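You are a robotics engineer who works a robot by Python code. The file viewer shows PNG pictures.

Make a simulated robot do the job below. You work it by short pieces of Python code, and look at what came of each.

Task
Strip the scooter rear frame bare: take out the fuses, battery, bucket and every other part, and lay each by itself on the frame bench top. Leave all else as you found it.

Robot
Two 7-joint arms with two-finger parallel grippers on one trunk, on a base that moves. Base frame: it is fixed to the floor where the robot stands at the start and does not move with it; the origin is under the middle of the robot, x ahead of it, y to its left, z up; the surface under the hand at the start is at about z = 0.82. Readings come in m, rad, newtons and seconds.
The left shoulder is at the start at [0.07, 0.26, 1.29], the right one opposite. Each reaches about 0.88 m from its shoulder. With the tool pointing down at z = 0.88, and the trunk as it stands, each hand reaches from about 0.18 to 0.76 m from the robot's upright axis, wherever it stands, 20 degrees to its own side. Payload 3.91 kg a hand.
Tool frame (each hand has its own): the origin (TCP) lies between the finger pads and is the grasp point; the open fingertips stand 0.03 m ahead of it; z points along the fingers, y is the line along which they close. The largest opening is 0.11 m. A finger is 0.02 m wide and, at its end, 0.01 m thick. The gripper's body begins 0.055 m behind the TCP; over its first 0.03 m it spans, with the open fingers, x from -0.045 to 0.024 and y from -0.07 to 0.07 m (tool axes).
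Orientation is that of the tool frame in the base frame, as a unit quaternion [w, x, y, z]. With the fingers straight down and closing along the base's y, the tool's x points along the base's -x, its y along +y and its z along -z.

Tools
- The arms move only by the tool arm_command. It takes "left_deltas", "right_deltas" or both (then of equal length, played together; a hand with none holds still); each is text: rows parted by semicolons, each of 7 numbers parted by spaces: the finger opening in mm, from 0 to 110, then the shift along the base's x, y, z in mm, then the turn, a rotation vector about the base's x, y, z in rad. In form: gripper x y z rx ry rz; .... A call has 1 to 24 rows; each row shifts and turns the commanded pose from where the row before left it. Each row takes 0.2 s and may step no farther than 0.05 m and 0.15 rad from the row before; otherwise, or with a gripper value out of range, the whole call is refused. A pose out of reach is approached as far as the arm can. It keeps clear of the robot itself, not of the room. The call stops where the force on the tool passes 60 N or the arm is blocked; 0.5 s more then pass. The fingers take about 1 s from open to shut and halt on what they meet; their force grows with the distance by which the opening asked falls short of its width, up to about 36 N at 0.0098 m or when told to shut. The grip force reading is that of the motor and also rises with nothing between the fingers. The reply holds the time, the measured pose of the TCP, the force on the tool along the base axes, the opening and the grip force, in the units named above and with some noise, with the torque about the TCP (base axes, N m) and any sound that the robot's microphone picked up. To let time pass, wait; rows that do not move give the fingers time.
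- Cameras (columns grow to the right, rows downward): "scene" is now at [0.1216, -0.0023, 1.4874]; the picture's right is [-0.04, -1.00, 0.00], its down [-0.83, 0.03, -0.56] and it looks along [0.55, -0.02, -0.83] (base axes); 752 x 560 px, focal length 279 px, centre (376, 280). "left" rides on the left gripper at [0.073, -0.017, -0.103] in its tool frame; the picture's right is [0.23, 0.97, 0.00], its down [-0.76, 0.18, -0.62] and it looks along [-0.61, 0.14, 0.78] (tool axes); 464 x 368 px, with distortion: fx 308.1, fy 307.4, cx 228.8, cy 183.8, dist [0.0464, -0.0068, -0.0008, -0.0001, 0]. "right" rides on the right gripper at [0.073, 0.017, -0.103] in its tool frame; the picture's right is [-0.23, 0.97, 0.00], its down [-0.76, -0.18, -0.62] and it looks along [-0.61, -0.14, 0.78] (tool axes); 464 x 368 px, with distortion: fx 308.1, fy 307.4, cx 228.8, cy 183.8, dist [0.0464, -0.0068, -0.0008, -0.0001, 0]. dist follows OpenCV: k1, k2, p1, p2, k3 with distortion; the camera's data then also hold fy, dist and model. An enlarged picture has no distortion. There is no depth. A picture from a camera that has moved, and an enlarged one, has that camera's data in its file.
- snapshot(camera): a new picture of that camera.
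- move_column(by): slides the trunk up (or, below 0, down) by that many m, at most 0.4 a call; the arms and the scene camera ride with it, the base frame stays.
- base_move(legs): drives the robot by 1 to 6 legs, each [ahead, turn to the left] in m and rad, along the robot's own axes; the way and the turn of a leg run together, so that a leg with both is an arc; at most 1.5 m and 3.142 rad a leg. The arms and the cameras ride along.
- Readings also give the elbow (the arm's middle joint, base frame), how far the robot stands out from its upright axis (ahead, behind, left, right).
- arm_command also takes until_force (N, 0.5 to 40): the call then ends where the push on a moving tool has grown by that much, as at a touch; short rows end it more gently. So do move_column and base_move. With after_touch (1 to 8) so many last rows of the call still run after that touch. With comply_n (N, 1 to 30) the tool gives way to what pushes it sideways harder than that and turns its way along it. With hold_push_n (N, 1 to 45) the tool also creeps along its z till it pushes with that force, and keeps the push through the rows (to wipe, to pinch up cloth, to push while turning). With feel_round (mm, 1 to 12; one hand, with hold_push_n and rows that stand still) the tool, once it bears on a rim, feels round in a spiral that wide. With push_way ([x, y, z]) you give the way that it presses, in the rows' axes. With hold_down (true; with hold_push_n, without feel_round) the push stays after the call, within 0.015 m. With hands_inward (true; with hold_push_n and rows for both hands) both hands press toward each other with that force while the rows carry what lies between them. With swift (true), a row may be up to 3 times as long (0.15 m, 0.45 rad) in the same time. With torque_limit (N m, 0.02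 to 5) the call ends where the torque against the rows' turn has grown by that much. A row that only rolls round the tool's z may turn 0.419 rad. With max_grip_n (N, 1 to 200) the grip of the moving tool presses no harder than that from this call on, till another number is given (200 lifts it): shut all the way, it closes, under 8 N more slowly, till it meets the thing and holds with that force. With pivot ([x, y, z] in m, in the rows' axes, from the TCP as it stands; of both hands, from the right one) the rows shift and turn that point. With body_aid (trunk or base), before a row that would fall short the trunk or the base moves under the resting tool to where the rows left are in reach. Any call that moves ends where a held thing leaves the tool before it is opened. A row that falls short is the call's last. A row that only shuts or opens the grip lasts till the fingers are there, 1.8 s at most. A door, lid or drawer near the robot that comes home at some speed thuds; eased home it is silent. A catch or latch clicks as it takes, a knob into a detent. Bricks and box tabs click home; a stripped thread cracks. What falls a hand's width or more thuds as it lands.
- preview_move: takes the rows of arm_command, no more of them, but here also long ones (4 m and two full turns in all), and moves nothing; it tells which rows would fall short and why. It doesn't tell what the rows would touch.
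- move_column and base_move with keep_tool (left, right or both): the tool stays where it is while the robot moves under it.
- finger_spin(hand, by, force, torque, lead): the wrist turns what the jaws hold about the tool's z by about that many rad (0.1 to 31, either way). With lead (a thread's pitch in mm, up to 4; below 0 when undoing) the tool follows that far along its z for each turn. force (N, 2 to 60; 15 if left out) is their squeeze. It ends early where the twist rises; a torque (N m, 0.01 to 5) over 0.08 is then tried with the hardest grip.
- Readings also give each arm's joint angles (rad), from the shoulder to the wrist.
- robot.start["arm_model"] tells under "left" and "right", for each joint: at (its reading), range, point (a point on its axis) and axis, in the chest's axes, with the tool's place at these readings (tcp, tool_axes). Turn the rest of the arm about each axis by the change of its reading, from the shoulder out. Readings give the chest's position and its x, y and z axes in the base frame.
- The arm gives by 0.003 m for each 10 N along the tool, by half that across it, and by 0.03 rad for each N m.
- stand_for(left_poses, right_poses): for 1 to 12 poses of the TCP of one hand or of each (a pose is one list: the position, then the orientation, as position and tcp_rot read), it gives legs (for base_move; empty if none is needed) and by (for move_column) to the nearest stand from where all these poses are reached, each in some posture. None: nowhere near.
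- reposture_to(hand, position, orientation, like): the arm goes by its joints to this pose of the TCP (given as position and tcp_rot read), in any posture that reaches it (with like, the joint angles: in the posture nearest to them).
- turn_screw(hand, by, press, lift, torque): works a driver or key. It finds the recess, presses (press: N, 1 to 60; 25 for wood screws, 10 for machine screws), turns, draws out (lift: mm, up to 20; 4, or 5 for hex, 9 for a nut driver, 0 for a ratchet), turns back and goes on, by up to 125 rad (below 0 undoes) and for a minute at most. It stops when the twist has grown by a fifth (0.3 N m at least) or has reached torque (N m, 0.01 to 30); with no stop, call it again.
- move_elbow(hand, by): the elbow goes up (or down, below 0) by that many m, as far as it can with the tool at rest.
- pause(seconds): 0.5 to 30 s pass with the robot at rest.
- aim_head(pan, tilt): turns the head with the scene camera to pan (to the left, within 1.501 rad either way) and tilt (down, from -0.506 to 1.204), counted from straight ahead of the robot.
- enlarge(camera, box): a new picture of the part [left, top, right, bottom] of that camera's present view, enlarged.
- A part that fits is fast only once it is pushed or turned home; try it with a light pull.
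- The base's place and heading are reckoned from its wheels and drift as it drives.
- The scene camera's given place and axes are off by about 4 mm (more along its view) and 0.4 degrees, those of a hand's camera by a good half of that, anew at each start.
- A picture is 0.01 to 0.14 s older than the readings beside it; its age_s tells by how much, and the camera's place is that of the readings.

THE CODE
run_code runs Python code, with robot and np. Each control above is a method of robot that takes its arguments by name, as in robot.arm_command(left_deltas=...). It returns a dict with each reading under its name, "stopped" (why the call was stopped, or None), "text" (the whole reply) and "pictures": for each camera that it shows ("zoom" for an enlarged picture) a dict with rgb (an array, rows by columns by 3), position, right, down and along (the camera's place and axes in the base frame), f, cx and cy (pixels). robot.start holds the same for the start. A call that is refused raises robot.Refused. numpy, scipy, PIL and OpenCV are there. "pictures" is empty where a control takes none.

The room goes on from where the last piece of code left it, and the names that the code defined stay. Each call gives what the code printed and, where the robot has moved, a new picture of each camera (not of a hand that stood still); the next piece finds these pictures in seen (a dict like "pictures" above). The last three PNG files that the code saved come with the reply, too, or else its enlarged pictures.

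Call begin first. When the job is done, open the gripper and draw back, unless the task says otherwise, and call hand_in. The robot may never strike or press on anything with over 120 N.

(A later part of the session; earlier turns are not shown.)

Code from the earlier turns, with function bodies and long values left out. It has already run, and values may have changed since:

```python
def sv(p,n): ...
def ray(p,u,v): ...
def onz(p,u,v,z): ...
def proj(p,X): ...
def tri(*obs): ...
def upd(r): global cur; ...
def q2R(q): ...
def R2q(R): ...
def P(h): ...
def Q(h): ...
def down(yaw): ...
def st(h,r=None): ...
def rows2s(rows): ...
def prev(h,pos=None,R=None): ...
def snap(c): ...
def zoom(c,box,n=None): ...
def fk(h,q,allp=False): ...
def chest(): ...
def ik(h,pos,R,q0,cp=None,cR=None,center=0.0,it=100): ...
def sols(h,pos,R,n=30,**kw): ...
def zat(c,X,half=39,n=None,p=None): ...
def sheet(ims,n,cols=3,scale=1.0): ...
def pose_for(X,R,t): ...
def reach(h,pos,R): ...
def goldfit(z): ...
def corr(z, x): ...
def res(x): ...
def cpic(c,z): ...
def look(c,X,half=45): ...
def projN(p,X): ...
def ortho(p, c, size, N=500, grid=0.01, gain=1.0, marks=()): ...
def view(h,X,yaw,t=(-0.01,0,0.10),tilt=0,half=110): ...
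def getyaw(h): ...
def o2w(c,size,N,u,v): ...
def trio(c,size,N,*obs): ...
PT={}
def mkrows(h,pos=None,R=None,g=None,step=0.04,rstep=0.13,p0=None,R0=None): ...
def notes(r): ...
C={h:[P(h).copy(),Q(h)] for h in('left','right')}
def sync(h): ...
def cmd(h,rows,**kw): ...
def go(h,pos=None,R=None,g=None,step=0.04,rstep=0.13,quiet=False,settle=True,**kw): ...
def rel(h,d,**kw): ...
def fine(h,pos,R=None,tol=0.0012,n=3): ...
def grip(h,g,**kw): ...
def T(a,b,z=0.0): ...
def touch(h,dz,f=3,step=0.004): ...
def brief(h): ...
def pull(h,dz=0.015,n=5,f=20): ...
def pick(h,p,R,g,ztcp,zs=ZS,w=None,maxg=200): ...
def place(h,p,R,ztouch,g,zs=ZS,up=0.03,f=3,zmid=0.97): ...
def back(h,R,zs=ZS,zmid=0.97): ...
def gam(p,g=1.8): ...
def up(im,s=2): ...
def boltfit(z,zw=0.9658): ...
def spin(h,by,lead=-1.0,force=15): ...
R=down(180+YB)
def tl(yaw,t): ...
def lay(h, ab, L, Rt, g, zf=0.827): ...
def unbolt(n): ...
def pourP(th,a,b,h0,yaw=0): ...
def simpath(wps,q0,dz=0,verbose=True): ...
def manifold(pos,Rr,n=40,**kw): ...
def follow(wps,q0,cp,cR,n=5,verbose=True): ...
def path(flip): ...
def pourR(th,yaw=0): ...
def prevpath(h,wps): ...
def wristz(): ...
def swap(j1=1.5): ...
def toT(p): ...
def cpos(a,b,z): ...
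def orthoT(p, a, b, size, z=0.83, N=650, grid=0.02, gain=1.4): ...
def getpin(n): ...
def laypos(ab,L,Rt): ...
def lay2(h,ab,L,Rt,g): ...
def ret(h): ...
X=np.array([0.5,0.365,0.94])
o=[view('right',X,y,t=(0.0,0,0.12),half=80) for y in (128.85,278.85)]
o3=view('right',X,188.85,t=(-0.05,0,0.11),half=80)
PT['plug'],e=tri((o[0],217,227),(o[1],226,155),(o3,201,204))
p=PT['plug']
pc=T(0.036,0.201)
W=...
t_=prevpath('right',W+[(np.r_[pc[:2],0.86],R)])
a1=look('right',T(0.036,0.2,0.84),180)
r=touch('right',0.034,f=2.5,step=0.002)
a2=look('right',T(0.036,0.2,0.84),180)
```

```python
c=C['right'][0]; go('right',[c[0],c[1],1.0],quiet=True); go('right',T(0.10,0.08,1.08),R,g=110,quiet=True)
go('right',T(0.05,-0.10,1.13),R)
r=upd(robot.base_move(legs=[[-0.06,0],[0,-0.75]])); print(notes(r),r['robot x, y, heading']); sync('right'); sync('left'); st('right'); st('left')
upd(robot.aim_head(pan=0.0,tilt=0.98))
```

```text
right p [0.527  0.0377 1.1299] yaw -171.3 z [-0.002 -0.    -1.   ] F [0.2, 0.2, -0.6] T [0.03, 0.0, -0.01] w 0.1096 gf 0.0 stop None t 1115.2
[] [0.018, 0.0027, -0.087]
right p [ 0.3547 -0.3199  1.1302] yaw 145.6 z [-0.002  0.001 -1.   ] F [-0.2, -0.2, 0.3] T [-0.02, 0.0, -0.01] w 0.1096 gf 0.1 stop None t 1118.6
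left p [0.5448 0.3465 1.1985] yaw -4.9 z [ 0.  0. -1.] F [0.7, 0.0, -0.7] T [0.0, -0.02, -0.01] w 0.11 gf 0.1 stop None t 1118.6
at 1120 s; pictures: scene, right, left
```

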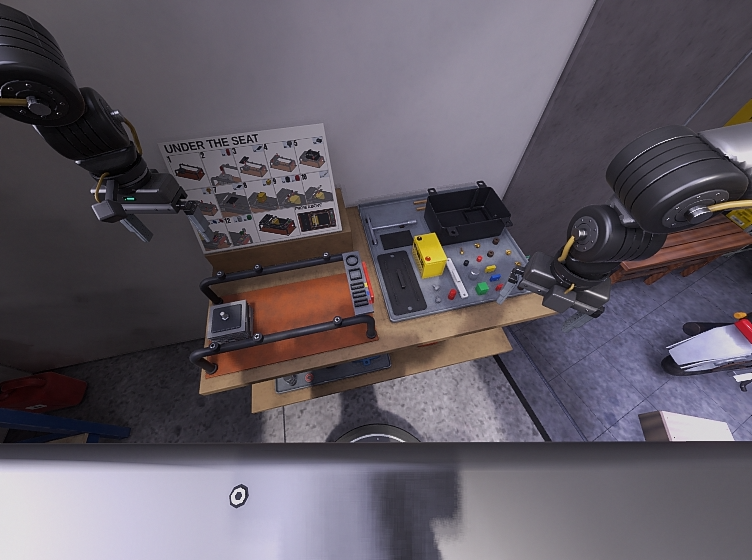

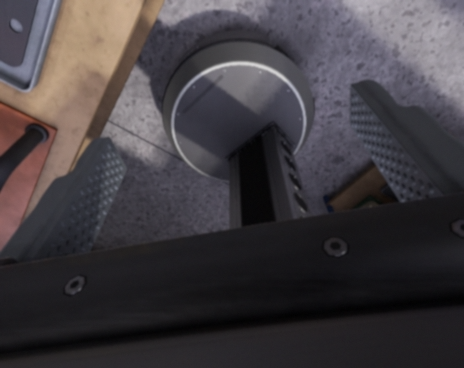

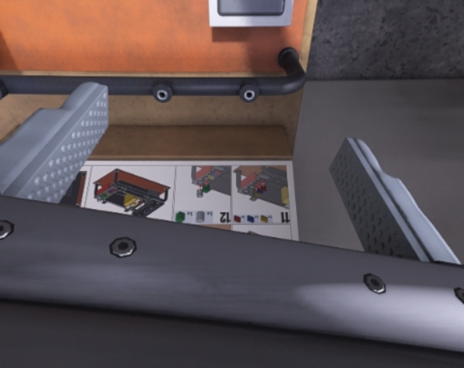

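```python
print(prev('right',[0.27,-0.40,1.13],Q('right')))
go('right',[0.27,-0.40,1.13])
upd(robot.pause(seconds=2.0))
sv({'rgb':gam(zoom('scene',[355,170,555,330]),1.25)},'a.png')
sv({'rgb':gam(zoom('scene',[180,235,395,395]),1.25)},'b.png')
sv({'rgb':gam(zoom('scene',[160,145,220,190]),1.5)},'c.png')
```

```text
right hand would fall short: row 1, 2 (row 1: joint 3, 4 at its end (1 is at the shoulder); short by 0.02 m and 0.0 rad; the last pose is in reach with the trunk moved by -0.2 m; with body_aid the robot looks for a place from which the rows are in reach)
right p [ 0.328  -0.3498  1.1291] yaw 145.4 z [-0.003  0.003 -1.   ] F [-0.7, 0.0, -0.8] T [0.01, 0.02, -0.03] w 0.1096 gf 0.1 stop None t 1122.2
  OFF by [ 0.058   0.0502 -0.0009]
   ['right hand out of reach, approached as far as the arm can: row 2 (row 2: joint 3, 4 at its end (1 is at the shoulder); short by 0.038 m and 0.0 rad)']
at 1124 s; pictures: scene, right, a.png, b.png, c.png
```

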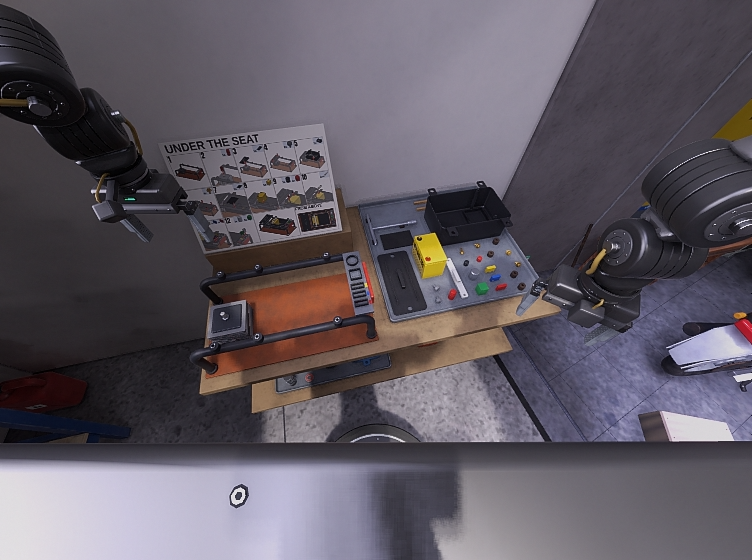

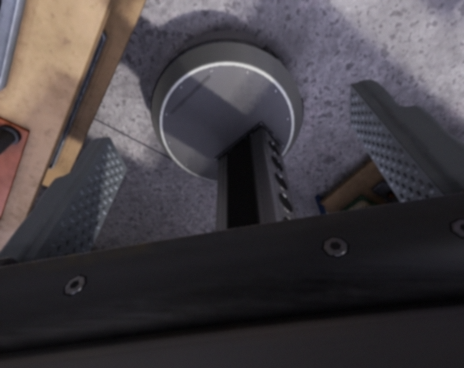

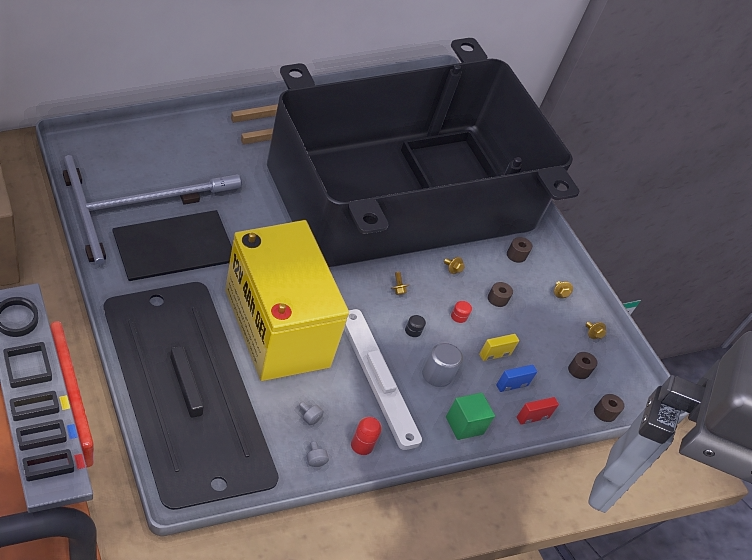

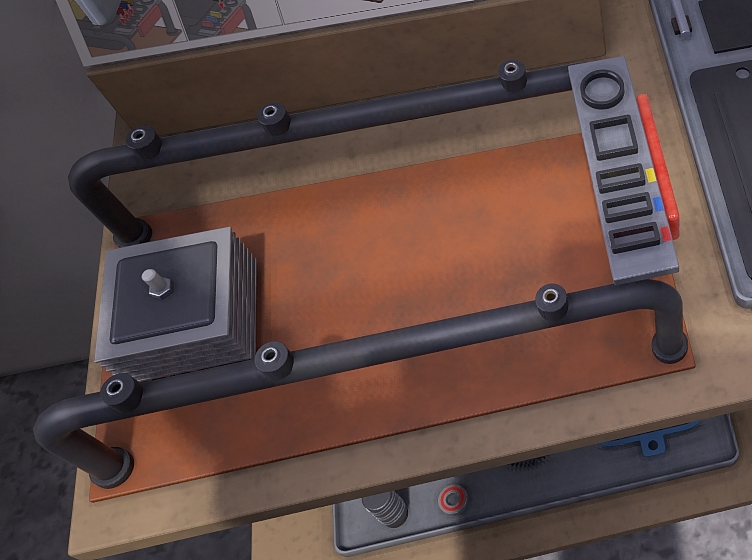

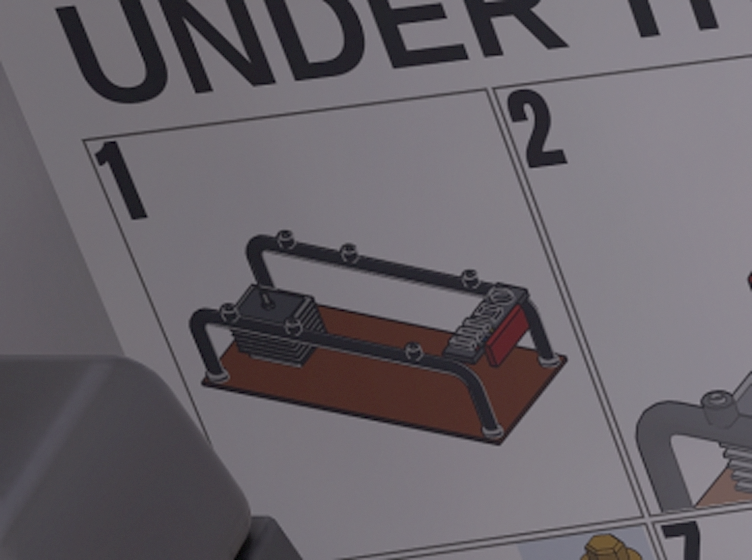

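```python
sv({'rgb':gam(zoom('scene',[495,225,565,280]),1.3)},'a.png'); st('right'); st('left')
```

```text
right p [ 0.3279 -0.3493  1.1293] yaw 145.4 z [-0.004  0.001 -1.   ] F [-0.3, -0.1, 1.1] T [0.01, -0.01, 0.03] w 0.1096 gf 0.0 stop None t 1124.2
left p [0.5446 0.3463 1.197 ] yaw -4.9 z [ 0.  0. -1.] F [0.2, -0.2, -0.8] T [0.01, 0.07, 0.02] w 0.11 gf 0.1 stop None t 1124.2
at 1124 s; pictures: a.png
```

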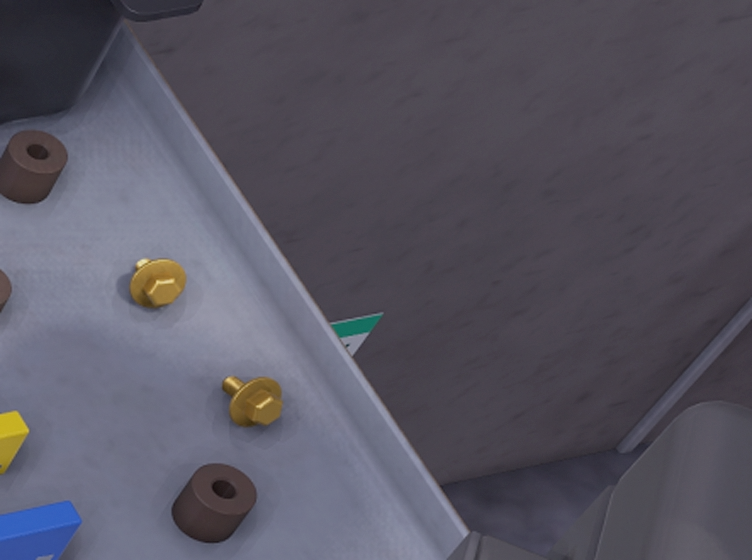

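Request:
hand_in()

```text
Handed in.
```

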